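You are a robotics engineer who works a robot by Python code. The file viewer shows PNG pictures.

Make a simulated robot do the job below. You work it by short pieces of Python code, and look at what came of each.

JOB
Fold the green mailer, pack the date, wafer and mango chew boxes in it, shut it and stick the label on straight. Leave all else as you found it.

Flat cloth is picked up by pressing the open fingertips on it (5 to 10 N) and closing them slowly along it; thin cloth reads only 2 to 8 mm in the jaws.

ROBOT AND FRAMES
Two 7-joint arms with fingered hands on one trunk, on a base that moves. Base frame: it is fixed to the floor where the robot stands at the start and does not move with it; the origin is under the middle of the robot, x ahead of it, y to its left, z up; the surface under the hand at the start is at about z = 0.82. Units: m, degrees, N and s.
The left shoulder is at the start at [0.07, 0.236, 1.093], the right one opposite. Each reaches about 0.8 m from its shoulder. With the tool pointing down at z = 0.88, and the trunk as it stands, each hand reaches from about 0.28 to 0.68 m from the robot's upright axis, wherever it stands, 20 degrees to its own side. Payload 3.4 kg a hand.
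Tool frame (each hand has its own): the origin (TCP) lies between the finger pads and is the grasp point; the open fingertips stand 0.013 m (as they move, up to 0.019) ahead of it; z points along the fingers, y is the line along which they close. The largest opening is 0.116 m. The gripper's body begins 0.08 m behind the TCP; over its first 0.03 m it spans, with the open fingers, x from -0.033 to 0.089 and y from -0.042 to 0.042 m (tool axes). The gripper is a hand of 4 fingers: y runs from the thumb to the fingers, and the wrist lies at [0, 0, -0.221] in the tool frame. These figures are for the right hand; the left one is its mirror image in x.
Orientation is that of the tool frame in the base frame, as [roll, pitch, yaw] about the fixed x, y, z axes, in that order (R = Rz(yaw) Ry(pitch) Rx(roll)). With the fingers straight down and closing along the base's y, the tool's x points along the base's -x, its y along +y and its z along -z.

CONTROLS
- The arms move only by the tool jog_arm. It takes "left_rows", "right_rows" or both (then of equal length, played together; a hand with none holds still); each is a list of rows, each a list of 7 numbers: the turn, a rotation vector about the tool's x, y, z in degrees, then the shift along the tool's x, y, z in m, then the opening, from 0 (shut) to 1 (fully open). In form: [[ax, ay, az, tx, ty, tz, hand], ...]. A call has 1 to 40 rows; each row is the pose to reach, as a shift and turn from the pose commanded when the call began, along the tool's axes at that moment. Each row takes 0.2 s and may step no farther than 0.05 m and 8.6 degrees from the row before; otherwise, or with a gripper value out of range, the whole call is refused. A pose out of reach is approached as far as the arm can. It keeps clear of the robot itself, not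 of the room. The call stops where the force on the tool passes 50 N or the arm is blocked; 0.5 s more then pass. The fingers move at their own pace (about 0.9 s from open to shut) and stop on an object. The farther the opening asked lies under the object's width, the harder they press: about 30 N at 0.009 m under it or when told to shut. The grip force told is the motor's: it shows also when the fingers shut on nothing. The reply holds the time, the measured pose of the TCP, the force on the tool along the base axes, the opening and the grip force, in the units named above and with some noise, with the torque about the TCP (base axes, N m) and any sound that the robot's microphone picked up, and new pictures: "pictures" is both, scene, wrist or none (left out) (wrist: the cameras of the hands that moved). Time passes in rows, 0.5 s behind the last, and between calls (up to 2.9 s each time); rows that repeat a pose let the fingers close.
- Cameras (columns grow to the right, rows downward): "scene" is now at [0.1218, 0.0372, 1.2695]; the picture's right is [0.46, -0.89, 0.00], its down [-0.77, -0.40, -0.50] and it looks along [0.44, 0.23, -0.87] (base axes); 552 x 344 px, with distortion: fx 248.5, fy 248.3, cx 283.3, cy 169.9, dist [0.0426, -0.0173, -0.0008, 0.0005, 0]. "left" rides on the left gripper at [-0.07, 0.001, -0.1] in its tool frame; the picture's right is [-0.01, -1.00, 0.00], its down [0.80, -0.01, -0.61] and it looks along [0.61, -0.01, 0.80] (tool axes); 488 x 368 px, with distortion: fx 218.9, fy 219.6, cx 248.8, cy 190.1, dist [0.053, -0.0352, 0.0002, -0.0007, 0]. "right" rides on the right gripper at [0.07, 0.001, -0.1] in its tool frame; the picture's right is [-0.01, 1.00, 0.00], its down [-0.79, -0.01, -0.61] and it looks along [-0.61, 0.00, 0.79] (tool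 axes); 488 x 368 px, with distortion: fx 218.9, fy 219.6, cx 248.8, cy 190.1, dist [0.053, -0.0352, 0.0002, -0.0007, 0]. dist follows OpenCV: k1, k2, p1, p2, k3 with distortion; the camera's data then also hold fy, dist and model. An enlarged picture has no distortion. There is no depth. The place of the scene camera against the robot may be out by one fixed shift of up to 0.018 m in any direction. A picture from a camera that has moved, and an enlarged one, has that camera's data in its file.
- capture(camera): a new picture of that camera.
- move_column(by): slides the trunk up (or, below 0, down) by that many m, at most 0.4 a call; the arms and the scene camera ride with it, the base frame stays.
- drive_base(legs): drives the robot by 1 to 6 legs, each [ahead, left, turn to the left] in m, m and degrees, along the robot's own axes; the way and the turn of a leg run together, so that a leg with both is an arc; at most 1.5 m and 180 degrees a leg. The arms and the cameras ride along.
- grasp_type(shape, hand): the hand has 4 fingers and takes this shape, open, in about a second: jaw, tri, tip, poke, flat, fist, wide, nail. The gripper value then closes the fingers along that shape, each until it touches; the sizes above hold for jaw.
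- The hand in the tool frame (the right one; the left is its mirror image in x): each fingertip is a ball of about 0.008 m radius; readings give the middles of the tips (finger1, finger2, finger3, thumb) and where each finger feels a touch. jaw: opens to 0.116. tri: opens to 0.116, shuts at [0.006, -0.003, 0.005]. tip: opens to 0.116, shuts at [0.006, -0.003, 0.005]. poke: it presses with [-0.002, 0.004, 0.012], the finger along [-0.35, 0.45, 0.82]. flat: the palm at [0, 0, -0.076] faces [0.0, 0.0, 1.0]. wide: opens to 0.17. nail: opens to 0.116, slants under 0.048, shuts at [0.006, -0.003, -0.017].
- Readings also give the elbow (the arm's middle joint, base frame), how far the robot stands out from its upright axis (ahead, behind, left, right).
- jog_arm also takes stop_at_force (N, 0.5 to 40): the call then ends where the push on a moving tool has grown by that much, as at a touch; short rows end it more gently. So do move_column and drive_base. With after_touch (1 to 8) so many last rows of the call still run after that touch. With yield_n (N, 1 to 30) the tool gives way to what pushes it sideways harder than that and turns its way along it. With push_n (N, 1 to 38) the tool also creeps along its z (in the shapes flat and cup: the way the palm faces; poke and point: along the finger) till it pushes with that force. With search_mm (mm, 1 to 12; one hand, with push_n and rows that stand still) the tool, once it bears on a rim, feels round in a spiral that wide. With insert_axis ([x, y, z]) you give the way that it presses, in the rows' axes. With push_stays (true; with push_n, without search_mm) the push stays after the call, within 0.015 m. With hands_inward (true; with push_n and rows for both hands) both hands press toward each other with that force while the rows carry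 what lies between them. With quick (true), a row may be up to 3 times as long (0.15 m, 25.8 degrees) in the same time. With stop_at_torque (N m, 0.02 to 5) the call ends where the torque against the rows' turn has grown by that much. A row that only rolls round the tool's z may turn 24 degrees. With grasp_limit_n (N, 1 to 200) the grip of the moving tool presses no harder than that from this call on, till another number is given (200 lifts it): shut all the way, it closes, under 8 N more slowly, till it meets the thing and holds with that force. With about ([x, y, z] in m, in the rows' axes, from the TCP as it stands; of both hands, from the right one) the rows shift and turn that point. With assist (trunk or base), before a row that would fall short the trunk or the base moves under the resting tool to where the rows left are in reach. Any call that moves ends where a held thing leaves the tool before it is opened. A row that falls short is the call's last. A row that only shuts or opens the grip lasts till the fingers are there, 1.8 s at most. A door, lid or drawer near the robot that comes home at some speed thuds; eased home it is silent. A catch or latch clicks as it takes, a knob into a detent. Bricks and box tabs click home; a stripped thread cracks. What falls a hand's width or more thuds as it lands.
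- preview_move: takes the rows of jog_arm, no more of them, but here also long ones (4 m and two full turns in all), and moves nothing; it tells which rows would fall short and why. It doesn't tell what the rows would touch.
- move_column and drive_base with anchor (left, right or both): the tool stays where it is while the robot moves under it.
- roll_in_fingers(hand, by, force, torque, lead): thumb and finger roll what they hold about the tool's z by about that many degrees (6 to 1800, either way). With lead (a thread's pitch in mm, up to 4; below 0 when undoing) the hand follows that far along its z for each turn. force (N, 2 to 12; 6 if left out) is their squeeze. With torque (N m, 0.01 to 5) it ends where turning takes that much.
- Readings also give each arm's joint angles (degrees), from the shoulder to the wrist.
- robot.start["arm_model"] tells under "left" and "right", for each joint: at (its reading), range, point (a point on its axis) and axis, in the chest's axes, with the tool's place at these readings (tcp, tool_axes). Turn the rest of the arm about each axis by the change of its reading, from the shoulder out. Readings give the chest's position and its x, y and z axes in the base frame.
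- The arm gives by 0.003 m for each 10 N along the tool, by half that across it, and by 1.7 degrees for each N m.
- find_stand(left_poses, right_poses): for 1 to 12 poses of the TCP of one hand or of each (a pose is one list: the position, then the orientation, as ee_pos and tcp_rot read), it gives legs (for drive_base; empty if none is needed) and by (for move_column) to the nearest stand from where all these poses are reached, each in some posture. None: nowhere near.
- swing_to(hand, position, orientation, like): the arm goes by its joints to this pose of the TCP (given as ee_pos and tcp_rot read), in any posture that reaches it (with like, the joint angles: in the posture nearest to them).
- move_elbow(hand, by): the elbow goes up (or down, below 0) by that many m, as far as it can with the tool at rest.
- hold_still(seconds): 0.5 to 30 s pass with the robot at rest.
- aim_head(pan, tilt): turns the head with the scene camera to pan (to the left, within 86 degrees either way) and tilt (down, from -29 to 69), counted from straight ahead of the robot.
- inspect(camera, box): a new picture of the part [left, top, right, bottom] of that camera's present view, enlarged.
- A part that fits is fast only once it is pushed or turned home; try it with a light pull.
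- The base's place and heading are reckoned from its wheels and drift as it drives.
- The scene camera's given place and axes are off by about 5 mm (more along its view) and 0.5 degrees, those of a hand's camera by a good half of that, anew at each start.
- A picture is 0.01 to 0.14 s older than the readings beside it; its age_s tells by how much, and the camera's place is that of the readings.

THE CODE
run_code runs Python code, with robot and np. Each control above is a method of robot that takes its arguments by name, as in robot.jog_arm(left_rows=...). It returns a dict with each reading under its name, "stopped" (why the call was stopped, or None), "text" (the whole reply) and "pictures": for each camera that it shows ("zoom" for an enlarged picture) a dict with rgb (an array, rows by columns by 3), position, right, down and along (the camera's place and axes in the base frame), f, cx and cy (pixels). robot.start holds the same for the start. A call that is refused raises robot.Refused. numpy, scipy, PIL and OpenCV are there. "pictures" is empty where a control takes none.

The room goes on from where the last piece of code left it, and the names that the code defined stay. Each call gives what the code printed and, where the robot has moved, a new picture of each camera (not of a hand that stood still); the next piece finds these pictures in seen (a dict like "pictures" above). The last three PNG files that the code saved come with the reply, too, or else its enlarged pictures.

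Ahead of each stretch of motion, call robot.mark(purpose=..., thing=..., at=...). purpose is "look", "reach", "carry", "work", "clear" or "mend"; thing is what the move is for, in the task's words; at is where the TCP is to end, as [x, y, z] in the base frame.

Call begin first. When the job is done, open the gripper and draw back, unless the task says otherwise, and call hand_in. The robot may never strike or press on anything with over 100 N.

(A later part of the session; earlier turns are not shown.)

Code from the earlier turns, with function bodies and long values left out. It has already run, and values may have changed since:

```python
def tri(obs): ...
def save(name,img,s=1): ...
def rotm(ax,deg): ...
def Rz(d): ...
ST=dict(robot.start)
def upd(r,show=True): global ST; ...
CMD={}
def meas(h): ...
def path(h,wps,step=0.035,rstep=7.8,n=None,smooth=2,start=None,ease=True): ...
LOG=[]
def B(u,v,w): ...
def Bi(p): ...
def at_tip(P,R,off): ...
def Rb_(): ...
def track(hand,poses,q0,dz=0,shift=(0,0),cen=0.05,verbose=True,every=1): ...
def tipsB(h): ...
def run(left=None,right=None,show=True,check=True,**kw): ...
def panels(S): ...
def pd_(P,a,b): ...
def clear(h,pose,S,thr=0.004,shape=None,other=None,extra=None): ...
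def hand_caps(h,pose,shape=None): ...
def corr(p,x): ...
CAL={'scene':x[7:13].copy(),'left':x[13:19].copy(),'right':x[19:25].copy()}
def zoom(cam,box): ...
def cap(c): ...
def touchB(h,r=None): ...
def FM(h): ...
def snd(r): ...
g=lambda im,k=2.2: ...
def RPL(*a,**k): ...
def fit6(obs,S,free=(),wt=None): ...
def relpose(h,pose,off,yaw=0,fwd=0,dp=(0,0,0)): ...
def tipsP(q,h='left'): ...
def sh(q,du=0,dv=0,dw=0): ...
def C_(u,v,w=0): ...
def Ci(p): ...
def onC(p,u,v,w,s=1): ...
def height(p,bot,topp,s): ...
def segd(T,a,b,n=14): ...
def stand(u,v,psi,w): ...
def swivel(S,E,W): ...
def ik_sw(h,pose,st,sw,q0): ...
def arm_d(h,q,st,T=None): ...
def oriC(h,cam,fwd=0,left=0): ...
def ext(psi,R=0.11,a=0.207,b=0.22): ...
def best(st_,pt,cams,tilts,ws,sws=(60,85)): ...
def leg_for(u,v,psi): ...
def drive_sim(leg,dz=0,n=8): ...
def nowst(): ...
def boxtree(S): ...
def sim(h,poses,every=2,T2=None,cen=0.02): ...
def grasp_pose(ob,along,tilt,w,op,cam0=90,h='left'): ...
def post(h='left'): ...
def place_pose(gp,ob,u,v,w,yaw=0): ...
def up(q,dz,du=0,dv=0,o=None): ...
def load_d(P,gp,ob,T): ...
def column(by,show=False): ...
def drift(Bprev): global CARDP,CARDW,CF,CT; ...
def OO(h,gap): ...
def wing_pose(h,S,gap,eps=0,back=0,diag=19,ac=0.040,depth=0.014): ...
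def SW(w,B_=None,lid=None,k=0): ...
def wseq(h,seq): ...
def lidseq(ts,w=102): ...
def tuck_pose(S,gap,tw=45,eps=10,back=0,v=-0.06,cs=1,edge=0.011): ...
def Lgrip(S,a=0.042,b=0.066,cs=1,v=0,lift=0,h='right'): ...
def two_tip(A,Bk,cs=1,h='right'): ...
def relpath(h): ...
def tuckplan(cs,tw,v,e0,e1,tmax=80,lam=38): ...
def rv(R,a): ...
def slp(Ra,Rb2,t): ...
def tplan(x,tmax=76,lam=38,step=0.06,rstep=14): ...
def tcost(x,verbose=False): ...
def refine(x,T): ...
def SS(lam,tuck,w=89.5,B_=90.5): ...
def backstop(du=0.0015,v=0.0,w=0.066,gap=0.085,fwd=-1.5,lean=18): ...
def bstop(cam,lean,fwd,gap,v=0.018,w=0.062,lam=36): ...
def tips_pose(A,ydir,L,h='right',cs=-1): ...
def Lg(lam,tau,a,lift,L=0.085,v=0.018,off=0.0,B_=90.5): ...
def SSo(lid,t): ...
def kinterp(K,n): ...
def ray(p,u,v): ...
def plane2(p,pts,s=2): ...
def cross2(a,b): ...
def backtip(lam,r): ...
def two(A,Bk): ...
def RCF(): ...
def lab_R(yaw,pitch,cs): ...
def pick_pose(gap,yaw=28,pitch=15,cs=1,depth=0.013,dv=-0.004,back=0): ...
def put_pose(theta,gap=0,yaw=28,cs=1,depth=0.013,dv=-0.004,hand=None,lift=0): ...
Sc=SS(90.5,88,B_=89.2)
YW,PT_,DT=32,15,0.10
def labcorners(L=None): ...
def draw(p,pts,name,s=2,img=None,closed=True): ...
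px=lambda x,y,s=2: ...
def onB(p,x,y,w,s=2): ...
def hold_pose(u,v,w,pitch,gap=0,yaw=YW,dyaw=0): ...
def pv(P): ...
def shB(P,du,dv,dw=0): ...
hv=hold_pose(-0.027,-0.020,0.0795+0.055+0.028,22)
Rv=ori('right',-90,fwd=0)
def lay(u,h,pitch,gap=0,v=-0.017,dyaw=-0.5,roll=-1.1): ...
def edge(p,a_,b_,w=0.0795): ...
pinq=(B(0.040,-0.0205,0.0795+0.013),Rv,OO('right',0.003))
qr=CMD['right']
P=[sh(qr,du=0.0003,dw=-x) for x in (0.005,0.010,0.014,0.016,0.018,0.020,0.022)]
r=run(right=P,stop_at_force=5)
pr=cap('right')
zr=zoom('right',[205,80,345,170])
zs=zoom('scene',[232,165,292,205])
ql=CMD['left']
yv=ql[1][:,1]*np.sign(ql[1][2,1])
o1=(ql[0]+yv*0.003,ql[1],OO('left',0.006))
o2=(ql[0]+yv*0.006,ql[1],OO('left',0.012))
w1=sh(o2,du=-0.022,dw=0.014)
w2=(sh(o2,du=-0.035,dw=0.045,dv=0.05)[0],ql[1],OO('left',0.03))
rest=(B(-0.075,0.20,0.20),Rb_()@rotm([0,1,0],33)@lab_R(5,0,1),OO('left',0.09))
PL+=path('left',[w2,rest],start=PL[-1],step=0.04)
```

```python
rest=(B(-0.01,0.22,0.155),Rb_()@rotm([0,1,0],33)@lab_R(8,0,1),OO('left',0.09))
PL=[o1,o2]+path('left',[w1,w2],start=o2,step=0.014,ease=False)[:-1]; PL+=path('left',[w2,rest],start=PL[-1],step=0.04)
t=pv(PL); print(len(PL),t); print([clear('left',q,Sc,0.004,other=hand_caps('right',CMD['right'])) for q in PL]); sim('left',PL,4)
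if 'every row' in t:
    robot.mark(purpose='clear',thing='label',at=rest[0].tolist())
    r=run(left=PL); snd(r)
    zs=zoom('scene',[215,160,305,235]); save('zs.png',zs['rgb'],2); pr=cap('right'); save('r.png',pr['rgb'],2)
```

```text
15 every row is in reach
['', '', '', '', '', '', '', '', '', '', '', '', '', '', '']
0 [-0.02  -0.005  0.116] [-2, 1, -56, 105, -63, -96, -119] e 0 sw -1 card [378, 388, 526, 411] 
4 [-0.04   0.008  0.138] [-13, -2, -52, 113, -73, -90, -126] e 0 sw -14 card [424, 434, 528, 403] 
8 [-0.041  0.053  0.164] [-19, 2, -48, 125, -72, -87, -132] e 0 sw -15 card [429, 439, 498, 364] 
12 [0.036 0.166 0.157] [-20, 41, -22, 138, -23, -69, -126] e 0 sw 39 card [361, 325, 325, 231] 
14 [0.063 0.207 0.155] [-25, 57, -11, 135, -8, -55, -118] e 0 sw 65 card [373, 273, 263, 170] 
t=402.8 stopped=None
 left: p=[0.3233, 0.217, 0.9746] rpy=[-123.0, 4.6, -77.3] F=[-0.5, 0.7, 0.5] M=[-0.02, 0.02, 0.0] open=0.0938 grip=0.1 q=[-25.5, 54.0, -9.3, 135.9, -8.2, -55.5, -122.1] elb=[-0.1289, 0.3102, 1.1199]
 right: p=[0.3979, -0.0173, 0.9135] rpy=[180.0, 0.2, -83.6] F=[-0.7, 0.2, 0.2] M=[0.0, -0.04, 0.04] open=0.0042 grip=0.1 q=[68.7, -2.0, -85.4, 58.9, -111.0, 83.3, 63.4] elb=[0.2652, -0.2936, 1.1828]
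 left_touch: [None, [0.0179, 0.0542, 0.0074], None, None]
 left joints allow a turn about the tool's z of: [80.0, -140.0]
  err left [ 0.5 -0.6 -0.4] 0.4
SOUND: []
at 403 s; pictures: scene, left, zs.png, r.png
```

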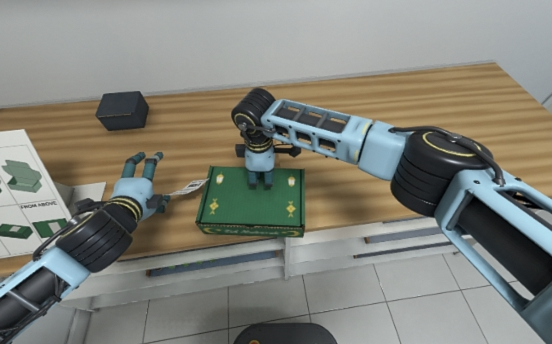

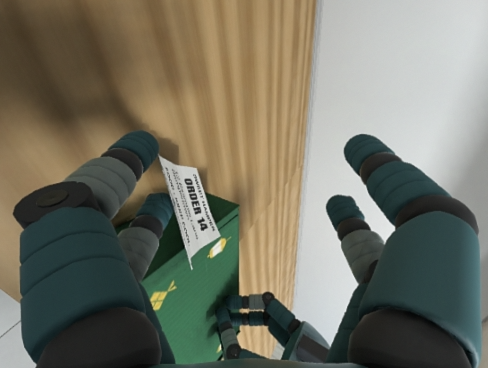

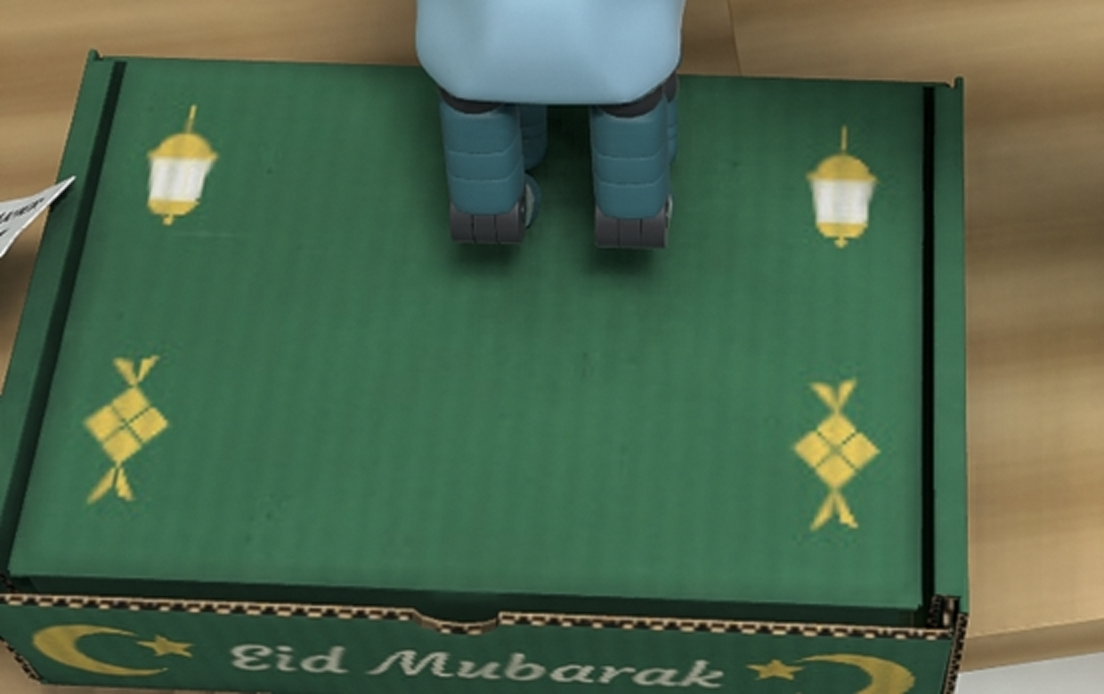

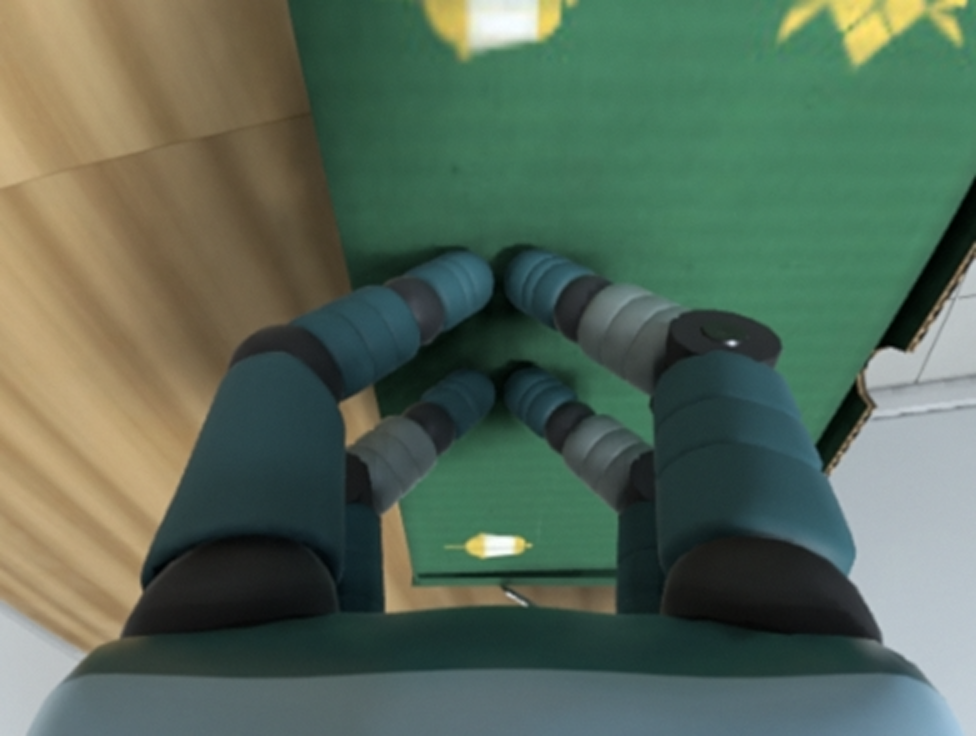

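```python
zs=zoom('scene',[120,140,230,225]); save('zs.png',zs['rgb'],2); zl=zoom('left',[90,120,270,290]); save('zl.png',zl['rgb'],2); zr=zoom('right',[215,270,315,320]); save('zr.png',zr['rgb'],2)
print(touchB('left'),tipsB('left').round(4),ST['left_fingertips'])
```

```text
[None, array([-0.0311,  0.2029,  0.1038]), None, None] [[-0.0359  0.2391  0.11  ]
 [-0.037   0.2013  0.1007]
 [ 0.0253  0.201   0.1949]
 [ 0.0215  0.2384  0.1981]] [[-0.019, 0.0518, 0.0052], [0.019, 0.06, 0.004], [0.019, -0.0529, 0.0044], [-0.0187, -0.0533, 0.0048]]
at 403 s; pictures: zs.png, zl.png, zr.png
```

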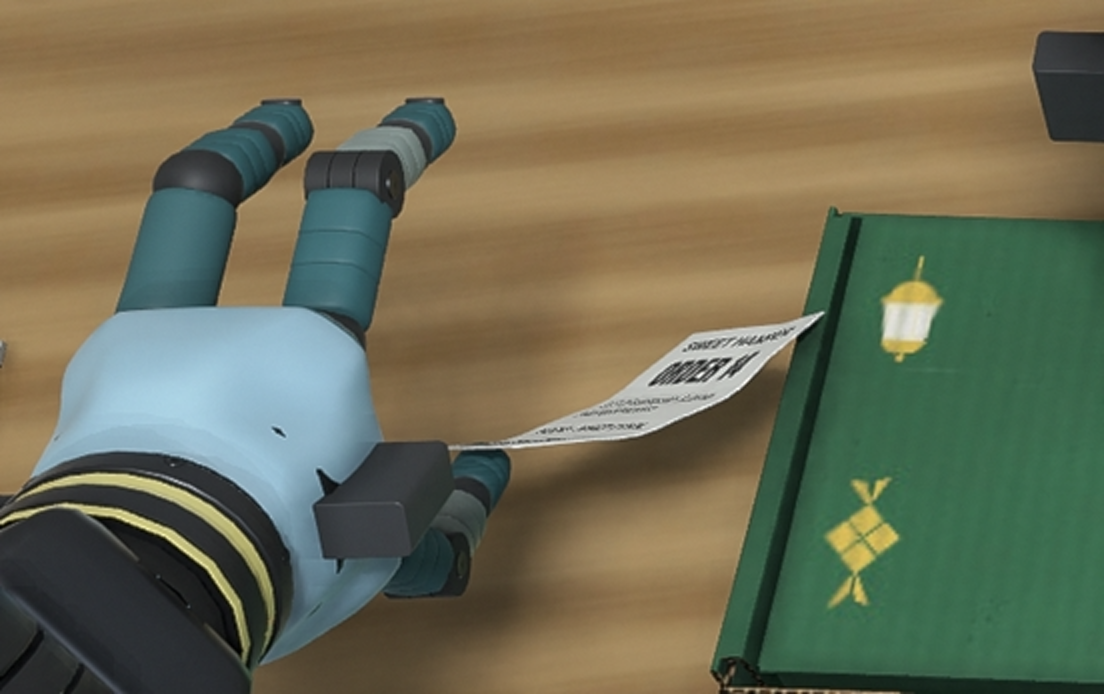

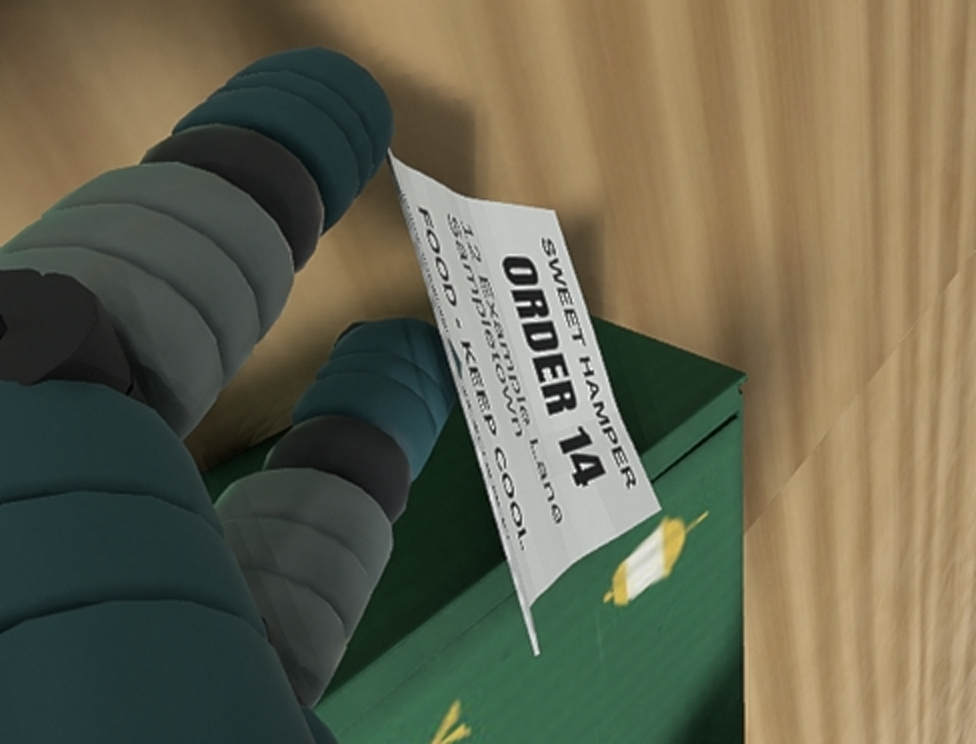

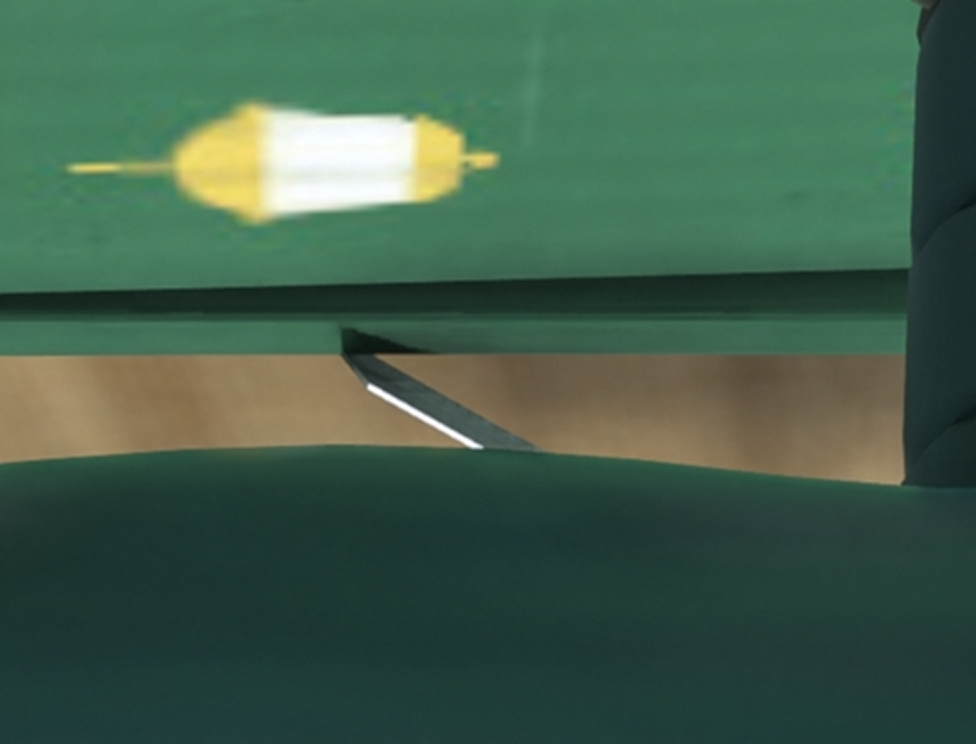

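```python
for k,a_,b_ in (('farR',(823,313),(661,511)),('farL',(693,334),(555,210)),('kinkR',(640,436),(531,605))):
    X_,e_=tri([(zs,*px(*a_)),(zl,*px(*b_))]); print(k,Bi(X_).round(4),e_.round(4))
X_,e_=tri([(zs,*px(823,313)),(zl,*px(661,511)),(zr,*px(368,385))]); print(Bi(X_).round(4),e_.round(4))
print([ (x['text'].split('\n')[0][:80],x.get('left_touch')) for x in LOG[-2:]]); print(LOG[-1]['text'][:1500])
```

```text
farR [0.0376 0.1221 0.0877] [0.0008 0.0008]
farL [0.0559 0.1827 0.0427] [0.001 0.001]
kinkR [-0.0233  0.158   0.1133] [0.0007 0.0007]
[0.037  0.122  0.0876] [0.0003 0.0013 0.001 ]
[('clock: 399.2', [None, [0.0195, 0.0001, 0.0035], [0.0193, 0.0002, 0.0036], None]), ('clock: 402.8', [None, [0.0179, 0.0542, 0.0074], None, None])]
clock: 402.8
left_ee_pos: [0.3233, 0.217, 0.9746]
left_tcp_rot: [-123.0, 4.6, -77.3]
left_ft_force: [-0.5, 0.7, 0.5]
left_moment: [-0.02, 0.02, 0.0]
left_opening: 0.0938
left_grip_force: 0.1
left_shape: wide
left_fingertips: [[-0.019, 0.0518, 0.0052], [0.019, 0.06, 0.004], [0.019, -0.0529, 0.0044], [-0.0187, -0.0533, 0.0048]]
left_touch: [-, [0.0179, 0.0542, 0.0074], -, -]
left_joint angles: [-25.5, 54.0, -9.3, 135.9, -8.2, -55.5, -122.1]
left_elbow: [-0.1289, 0.3102, 1.1199]
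right_ee_pos: [0.3979, -0.0173, 0.9135]
right_tcp_rot: [180.0, 0.2, -83.6]
right_ft_force: [-0.7, 0.2, 0.2]
right_moment: [0.0, -0.04, 0.04]
right_opening: 0.0042
right_grip_force: 0.1
right_shape: jaw
right_fingertips: [[0.0192, 0.0094, 0.0044], [-0.0191, 0.0088, 0.0051], [-0.0187, -0.0087, 0.0039], [0.0195, -0.0092, 0.0038]]
right_joint angles: [68.7, -2.0, -85.4, 58.9, -111.0, 83.3, 63.4]
right_elbow: [0.2652, -0.2936, 1.1828]
left joints allow a turn about the tool's z of: [80.0, -140.0]
trunk travel left (down, up): [-0.784, 0.156]
robot x, y, heading: [-0.0851, -0.1455, 8.6]
stands out: [0.547, 0.263, 0.533, 0.289]
chest position: [-0.0816, -0.142, 1.2788]
chest axes: [[0.989, 0.1479, -0.0022], [-0.1479, 0.989, -0.0013], [0.002, 0.0016, 1.0]]
head pan, tilt: [0.1, 55.0]
at 403 s; pictures: none, as the robot has not moved
```

```python
ql=CMD['left']
P=[sh((ql[0],ql[1],OO('left',g_)),dw=z_,dv=v_,du=u_) for g_,z_,v_,u_ in ((0.075,0.004,0.002,0),(0.055,0.012,0.004,0.001),(0.035,0.021,0.004,0.003),(0.015,0.029,0.002,0.004),(0.0,0.034,0,0.005),(0.0,0.036,-0.002,0.005))]
qr=CMD['right']; PR=path('right',[sh(qr,dw=0.02),sh(qr,dw=0.05,dv=-0.05),(B(0.04,-0.125,0.15),Rv,OO('right',0.045))],n=6)
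robot.mark(purpose='mend',thing='label',at=hv[0].tolist())
r=run(P,PR,grasp_limit_n=8); snd(r); print(r.get('left_touch'))
zs=zoom('scene',[110,125,230,215]); save('zs.png',zs['rgb'],2); zl=zoom('left',[150,110,330,310]); save('zl.png',g(zl['rgb']),2); pr=cap('right')
```

```text
t=405.2 stopped=None
 left: p=[0.3262, 0.2158, 1.0114] rpy=[-123.1, 4.7, -77.2] F=[-0.3, -0.7, 0.2] M=[0.02, 0.02, 0.0] open=0.0354 grip=0.0 q=[-22.8, 57.5, -6.8, 140.2, -1.7, -60.9, -123.2] elb=[-0.1148, 0.3208, 1.1302]
 right: p=[0.4084, -0.1197, 0.97] rpy=[179.7, -0.1, -84.1] F=[-0.1, -0.2, -0.3] M=[-0.01, 0.05, -0.02] open=0.0452 grip=0.0 q=[72.1, 20.7, -81.6, 84.7, -106.8, 90.4, 65.4] elb=[0.2849, -0.3973, 1.2023]
 left_touch: [None, [0.0187, 0.0482, 0.0081], None, None]
 left joints allow a turn about the tool's z of: [70.0, -140.0]
 right joints allow a turn about the tool's z of: [110.0, -230.0]
  err left [-1.8 -0.3  0.4] 0.5
  err right [-0.3  0.6  0. ] 0.3
SOUND: []
[None, [0.0187, 0.0482, 0.0081], None, None]
at 406 s; pictures: scene, right, left, zs.png, zl.png
```

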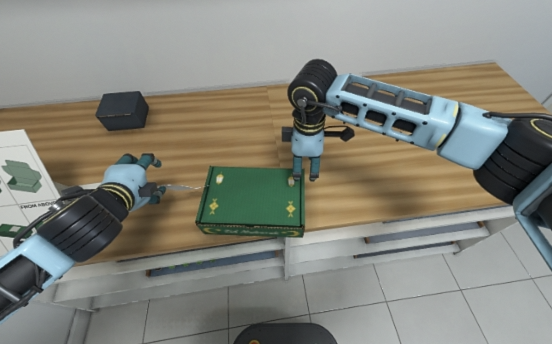

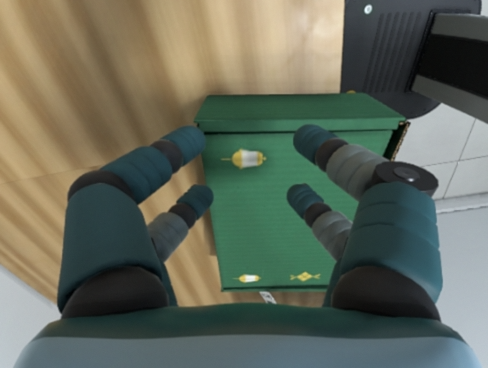

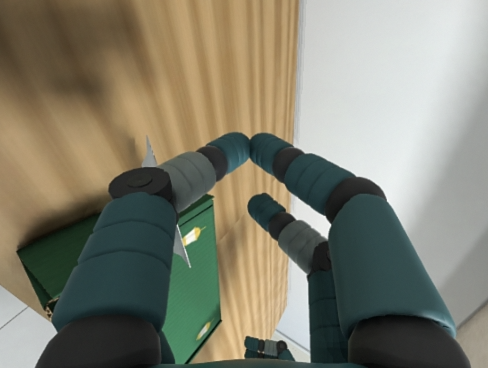

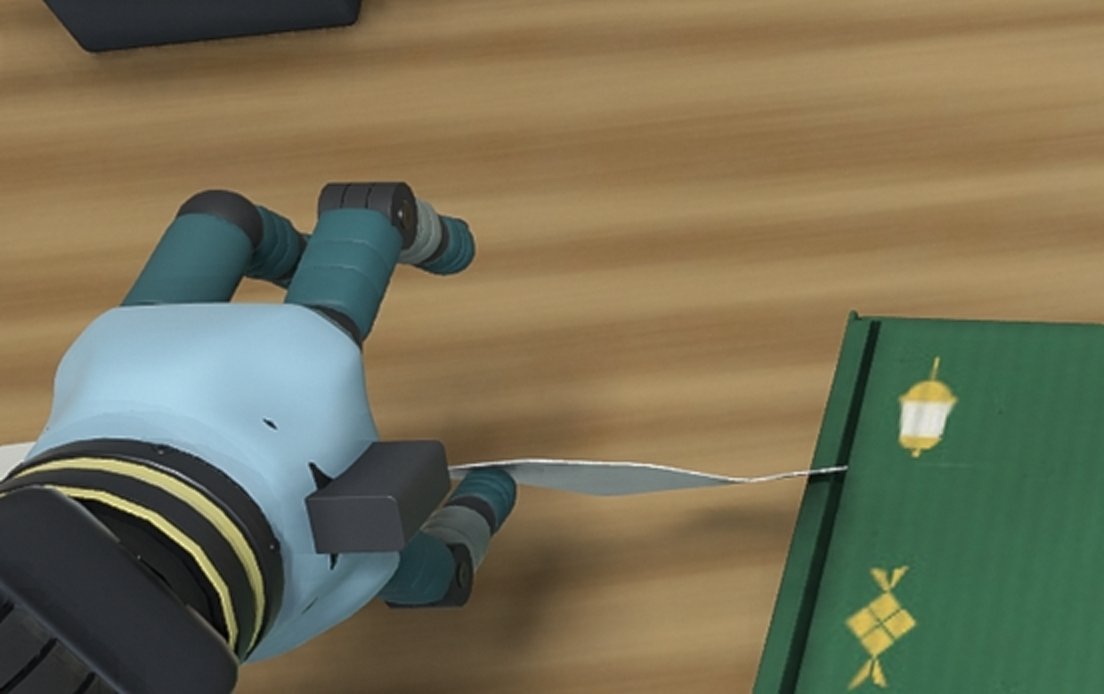

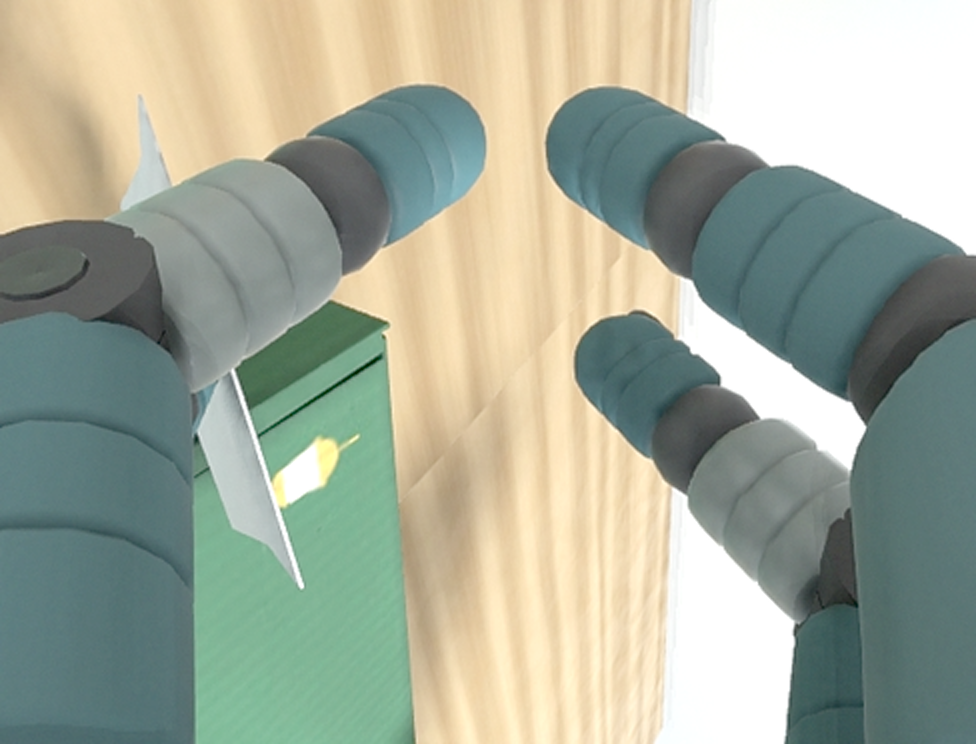

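```python
r=robot.capture(camera='left'); print({k:r[k] for k in r if k.startswith('left_') and k not in('left_elbow',)}); pl=corr(r['pictures']['left'],CAL['left']); save('l.png',g(pl['rgb']),2)
upd(r,False)
zr=zoom('right',[215,265,325,320]); save('zr.png',zr['rgb'],2); zs=zoom('scene',[135,160,225,215]); save('zs.png',zs['rgb'],2)
```

```text
{}
at 409 s; pictures: l.png, zr.png, zs.png
```

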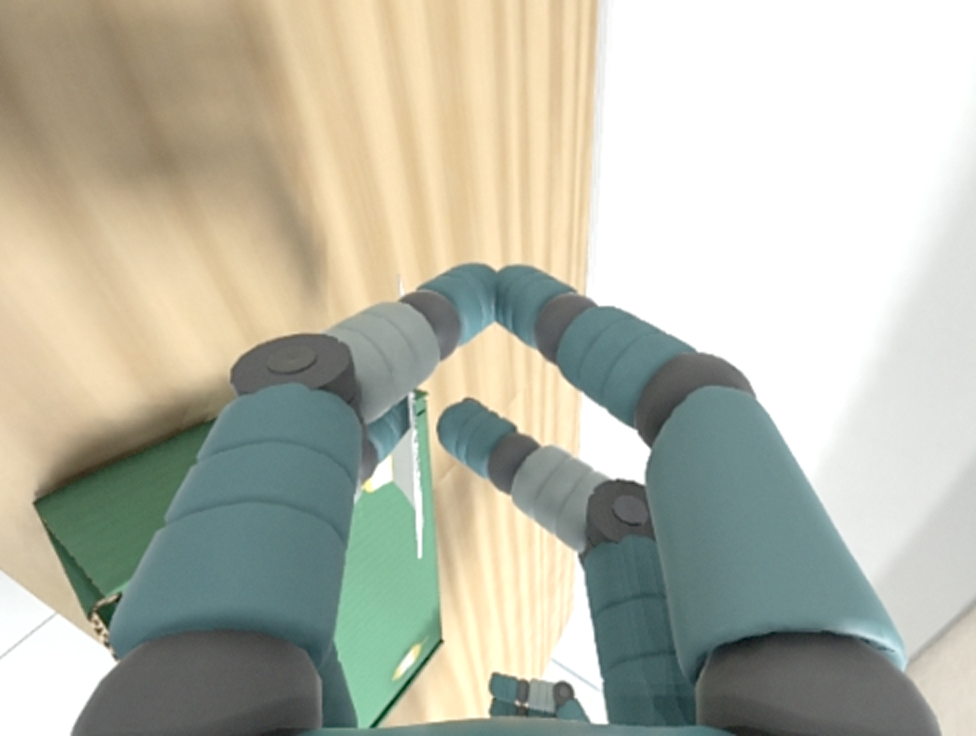

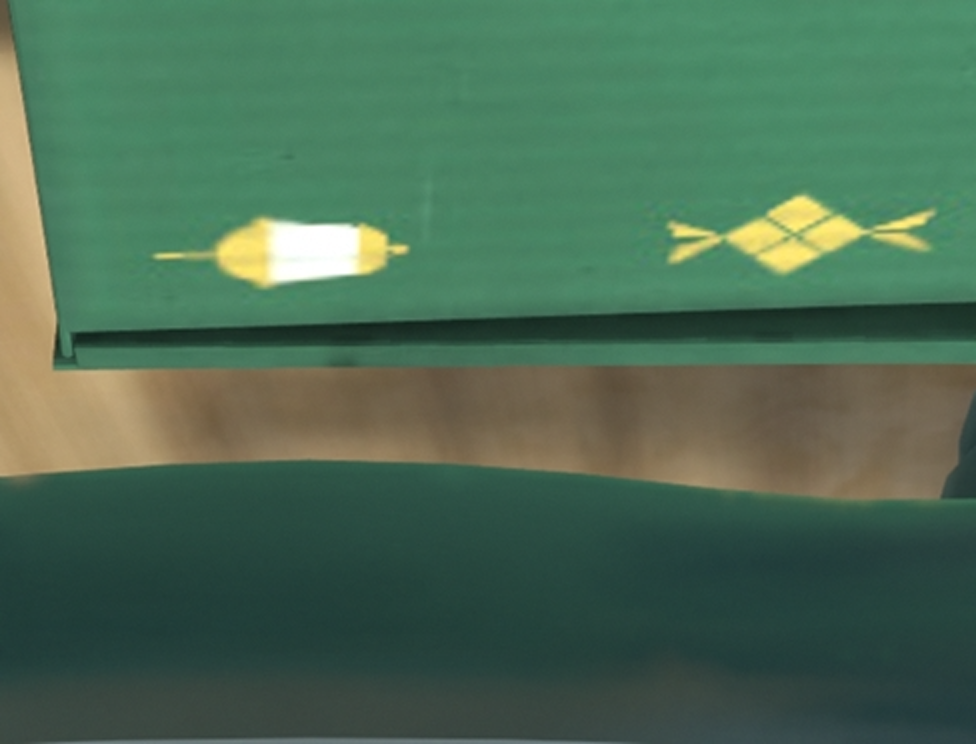

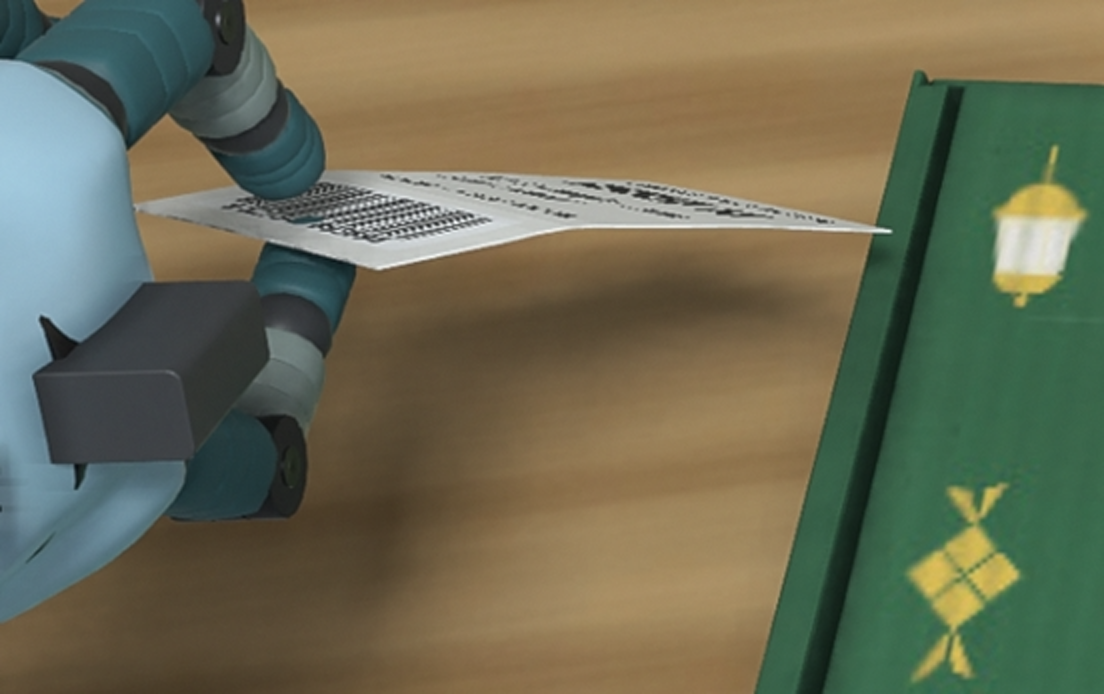

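```python
r=upd(robot.hold_still(seconds=0.5),False); LOG.append(r)
print({k:r[k] for k in ('left_opening','left_grip_force','left_fingertips','left_touch')})
pl=cap('left'); save('l.png',g(pl['rgb']),2); zs=zoom('scene',[135,160,225,215]); save('zs.png',zs['rgb'],2)
```

```text
{'left_opening': 0.0, 'left_grip_force': 8.2, 'left_fingertips': [[-0.0191, 0.0068, 0.0076], [0.0193, 0.0333, 0.0051], [0.0184, 0.0108, -0.0027], [-0.0185, -0.0048, 0.006]], 'left_touch': [None, [0.0186, 0.0253, 0.0055], None, None]}
at 410 s; pictures: scene, left, l.png, zs.png
```

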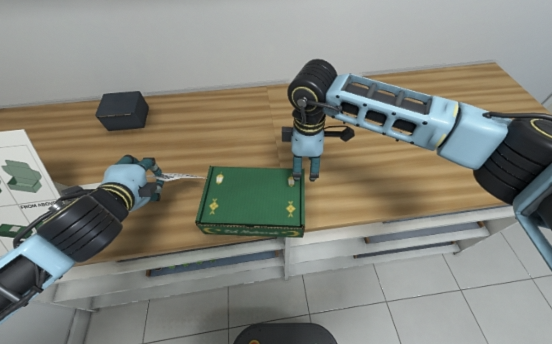

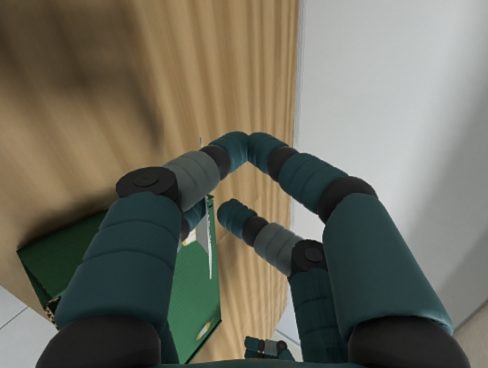

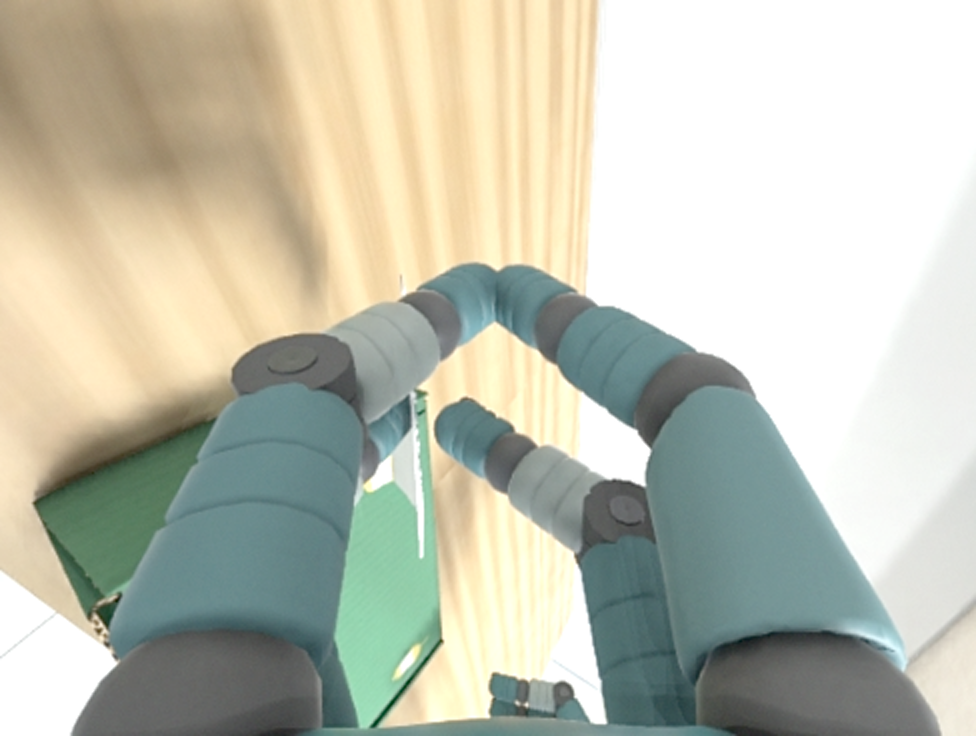

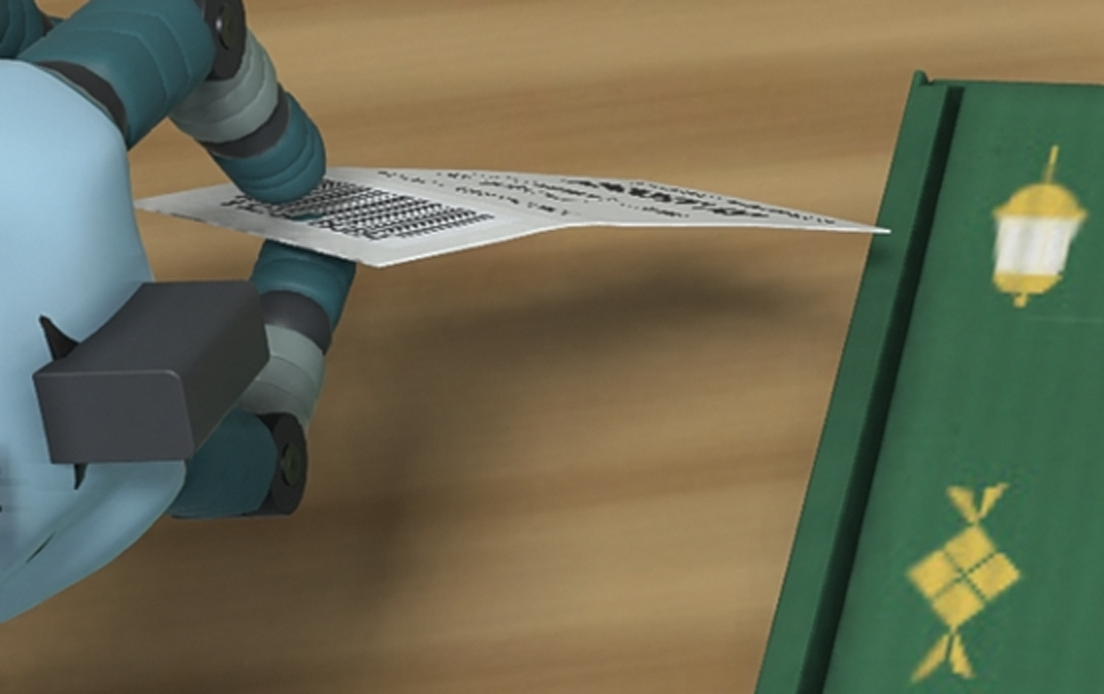

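```python
zl=zoom('left',[150,125,270,290]); save('zl.png',zl['rgb'],2); save('zs.png',zs['rgb'],2)
```

```text
at 410 s; pictures: zl.png, zs.png
```

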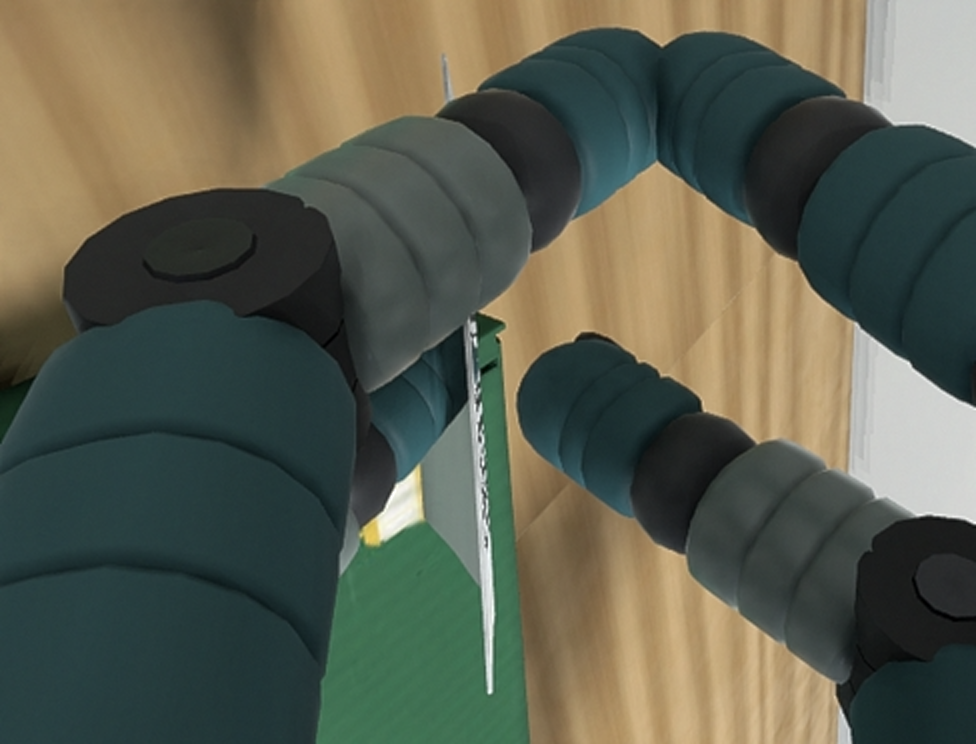

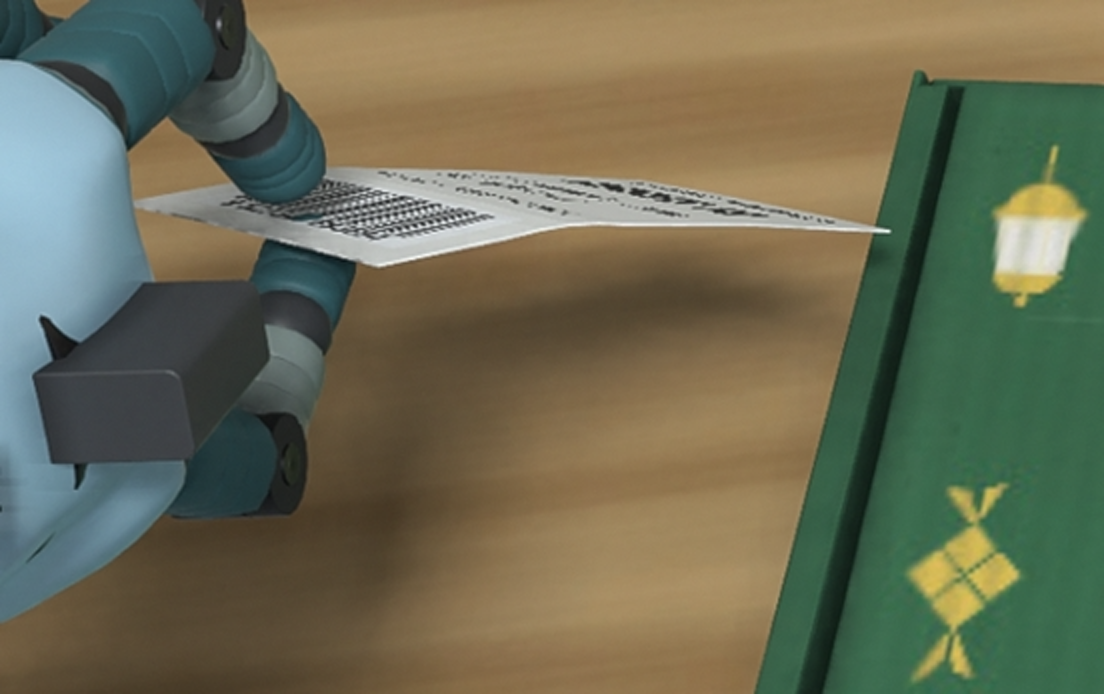

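```python
XL={}
for k,a_,b_ in (('nearL',(133,203),(443,54)),('nearR',(380,267),(490,693)),('kinkR',(578,224),(484,590)),('farR',(891,230),(424,521))):
    X_,e_=tri([(zs,*px(*a_)),(zl,*px(*b_))]); XL[k]=X_; print(k,Bi(X_).round(4),e_.round(4))
pM,RM=meas('left'); T={k:RM.T@(v-pM) for k,v in XL.items()}; print({k:v.round(4).tolist() for k,v in T.items()})
s_=T['nearL']-T['nearR']; print('width',np.linalg.norm(s_)); s_/=np.linalg.norm(s_)
l1=T['kinkR']-T['nearR']; l2=T['farR']-T['kinkR']; print('lens',np.linalg.norm(l1),np.linalg.norm(l2),'perp',l1@s_/np.linalg.norm(l1),l2@s_/np.linalg.norm(l2),'kink',np.degrees(np.arccos(l1@l2/np.linalg.norm(l1)/np.linalg.norm(l2))))
lt=T['farR']-T['nearR']; lt/=np.linalg.norm(lt); s2=s_-lt*(lt@s_)*0.5; s2/=np.linalg.norm(s2)
l=l1-s2*(l1@s2); l/=np.linalg.norm(l); LF=np.array([l,s2,np.cross(l,s2)]).T   # label's near part in the tool frame
print(LF.round(3)); print('before',lab_R(YW,0,1).T.round(3))
CP=np.array([0.0186,0.0253,0.0055]); print('contact in label frame',(LF.T@(CP-(T['nearL']+T['nearR'])/2)).round(4),'far',(LF.T@(T['farR']-CP)).round(4))
```

```text
nearL [-0.0052  0.2407  0.1574] [0.0002 0.0002]
nearR [-0.0351  0.174   0.1857] [0.0005 0.0005]
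kinkR [-0.0093  0.1549  0.1598] [0.0007 0.0007]
farR [0.025  0.1174 0.1063] [0.0005 0.0005]
{'nearL': [-0.0197, 0.0275, 0.0231], 'nearR': [0.0404, 0.0201, -0.0266], 'kinkR': [0.0645, 0.0274, 0.006], 'farR': [0.1101, 0.0531, 0.0581]}
width 0.07832037919160918
lens 0.04118056570862172 0.07379826018511043 perp 0.06890719360948604 0.00579970247144169 kink 11.04183340462369
[[ 0.628 -0.777  0.039]
 [ 0.173  0.091 -0.981]
 [ 0.758  0.623  0.192]]
before [[ 0.53  -0.848 -0.   ]
 [ 0.     0.    -1.   ]
 [ 0.848  0.53   0.   ]]
contact in label frame [ 0.0109 -0.0018  0.0003] far [ 0.1022 -0.0358 -0.0136]
at 410 s; pictures: none, as the robot has not moved
```

```python
def lay2(u,h,pitch,v=-0.0218,dyaw=0,roll=0):
    R=Rb_()@Rz(dyaw)@rotm([1,0,0],roll)@rotm([0,1,0],pitch)@LF.T
    return (at_tip(B(u,v,0.0795+h),R,CP),R,0.0)
PNc=panels(dict(Sc,F=85))
def lowclear(q):
    caps=[c for c in hand_caps('left',(q[0],q[1],0.0506/0.17)) if c[0].startswith('f2')]+[c for c in hand_caps('left',q) if not c[0].startswith('f2')]
    return min((round(1000*(pd_(PNc[k],a,b)-r-0.0015),1),n,k) for n,a,b,r in caps for k in ('lid','F','oR','oL'))
hv2=lay2(-0.033,0.078,22)
L2=[(-0.033,0.052,22),(-0.037,0.043,25),(-0.040,0.035,28),(-0.0415,0.028,32),(-0.042,0.024,36),(-0.065,0.024,36)]
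print([lowclear(lay2(*x)) for x in L2]); print('wrist',[Bi(lay2(*x)[0]-0.221*lay2(*x)[1][:,2]).round(3) for x in L2[::2]])
ql=CMD['left']
PL=path('left',[(sh(ql,dw=0.02,dv=-0.04,du=0.01)[0],slp(ql[1],hv2[1],0.35),0),(B(-0.02,0.09,0.20),slp(ql[1],hv2[1],0.8),0),hv2],step=0.03)
print(len(PL),pv(PL+[lay2(*x) for x in L2]))
low=[Bi(q[0]+q[1]@T['farR'])[2].round(3) for q in PL]; lowL=[Bi(q[0]+q[1]@(T['farR']+s_*0.076)).round(3).tolist() for q in PL]; print(low); print(lowL)
o=track('left',PL+[lay2(*x) for x in L2],ST['left_joint angles'],verbose=False,cen=0.02); print(np.array([y[0] for y in o])[::3].round())
```

```text
[(np.float64(20.2), 'f2prox', 'lid'), (np.float64(13.1), 'f2prox', 'F'), (np.float64(6.8), 'f2prox', 'F'), (np.float64(2.9), 'f2prox', 'F'), (np.float64(2.2), 'f2prox', 'F'), (np.float64(6.1), 'f2dist', 'F')]
wrist [array([-0.214, -0.151,  0.184]), array([-0.215, -0.151,  0.186]), array([-0.205, -0.151,  0.198])]
10 every row is in reach
[np.float64(0.111), np.float64(0.12), np.float64(0.121), np.float64(0.119), np.float64(0.117), np.float64(0.115), np.float64(0.112), np.float64(0.11), np.float64(0.108), np.float64(0.107)]
[[0.064, 0.177, 0.086], [0.08, 0.167, 0.1], [0.084, 0.153, 0.107], [0.082, 0.136, 0.108], [0.079, 0.119, 0.109], [0.075, 0.1, 0.11], [0.07, 0.076, 0.109], [0.065, 0.053, 0.108], [0.06, 0.029, 0.107], [0.058, 0.018, 0.106]]
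[[ -17.   56.  -14.  140.   -8.  -65. -120.]
 [  -3.   31.  -43.  132.  -49.  -85. -120.]
 [  -5.    8.  -52.  114.  -79.  -88. -117.]
 [  -6.   -6.  -55.   98.  -93.  -91. -111.]
 [  -7.   -7.  -54.   93.  -89.  -90. -110.]
 [ -11.   -7.  -54.   97.  -86.  -92. -117.]]
at 410 s; pictures: scene
```

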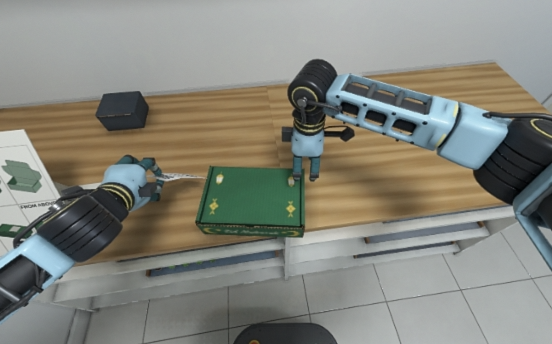

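```python
robot.mark(purpose='mend',thing='label',at=lay2(*L2[3])[0].tolist())
r=run(left=PL); snd(r); print(r.get('left_touch'),r['left_fingertips'])
zs=zoom('scene',[228,158,292,198]); save('zs.png',zs['rgb'],2); zr=zoom('right',[205,185,355,315]); save('zr.png',zr['rgb'],2); zl=zoom('left',[150,125,270,290]); save('zl.png',g(zl['rgb']),2)
```

```text
t=412.6 stopped=None
 left: p=[0.3134, -0.0182, 1.0055] rpy=[-96.1, 11.6, -46.5] F=[-1.4, 0.2, -0.2] M=[-0.02, -0.02, 0.03] open=0.0021 grip=7.5 q=[2.2, -1.1, -62.8, 98.0, -84.1, -100.3, -110.8] elb=[-0.0206, 0.0734, 1.0064]
 right: p=[0.4083, -0.1216, 0.9715] rpy=[179.7, 0.0, -84.1] F=[0.0, 0.3, 0.4] M=[0.02, 0.02, 0.0] open=0.0451 grip=0.1 q=[72.1, 20.6, -81.6, 84.7, -106.8, 90.5, 65.4] elb=[0.2831, -0.4003, 1.201]
 left joints allow a turn about the tool's z of: [60.0, -280.0]
  err left [-0.9 -0.5 -0.9] 0.2
SOUND: []
None [[-0.0189, 0.0066, 0.0063], [0.0193, 0.0333, 0.0051], [0.0196, 0.0082, -0.0021], [-0.0192, -0.0052, 0.0054]]
at 413 s; pictures: scene, left, zs.png, zr.png, zl.png
```

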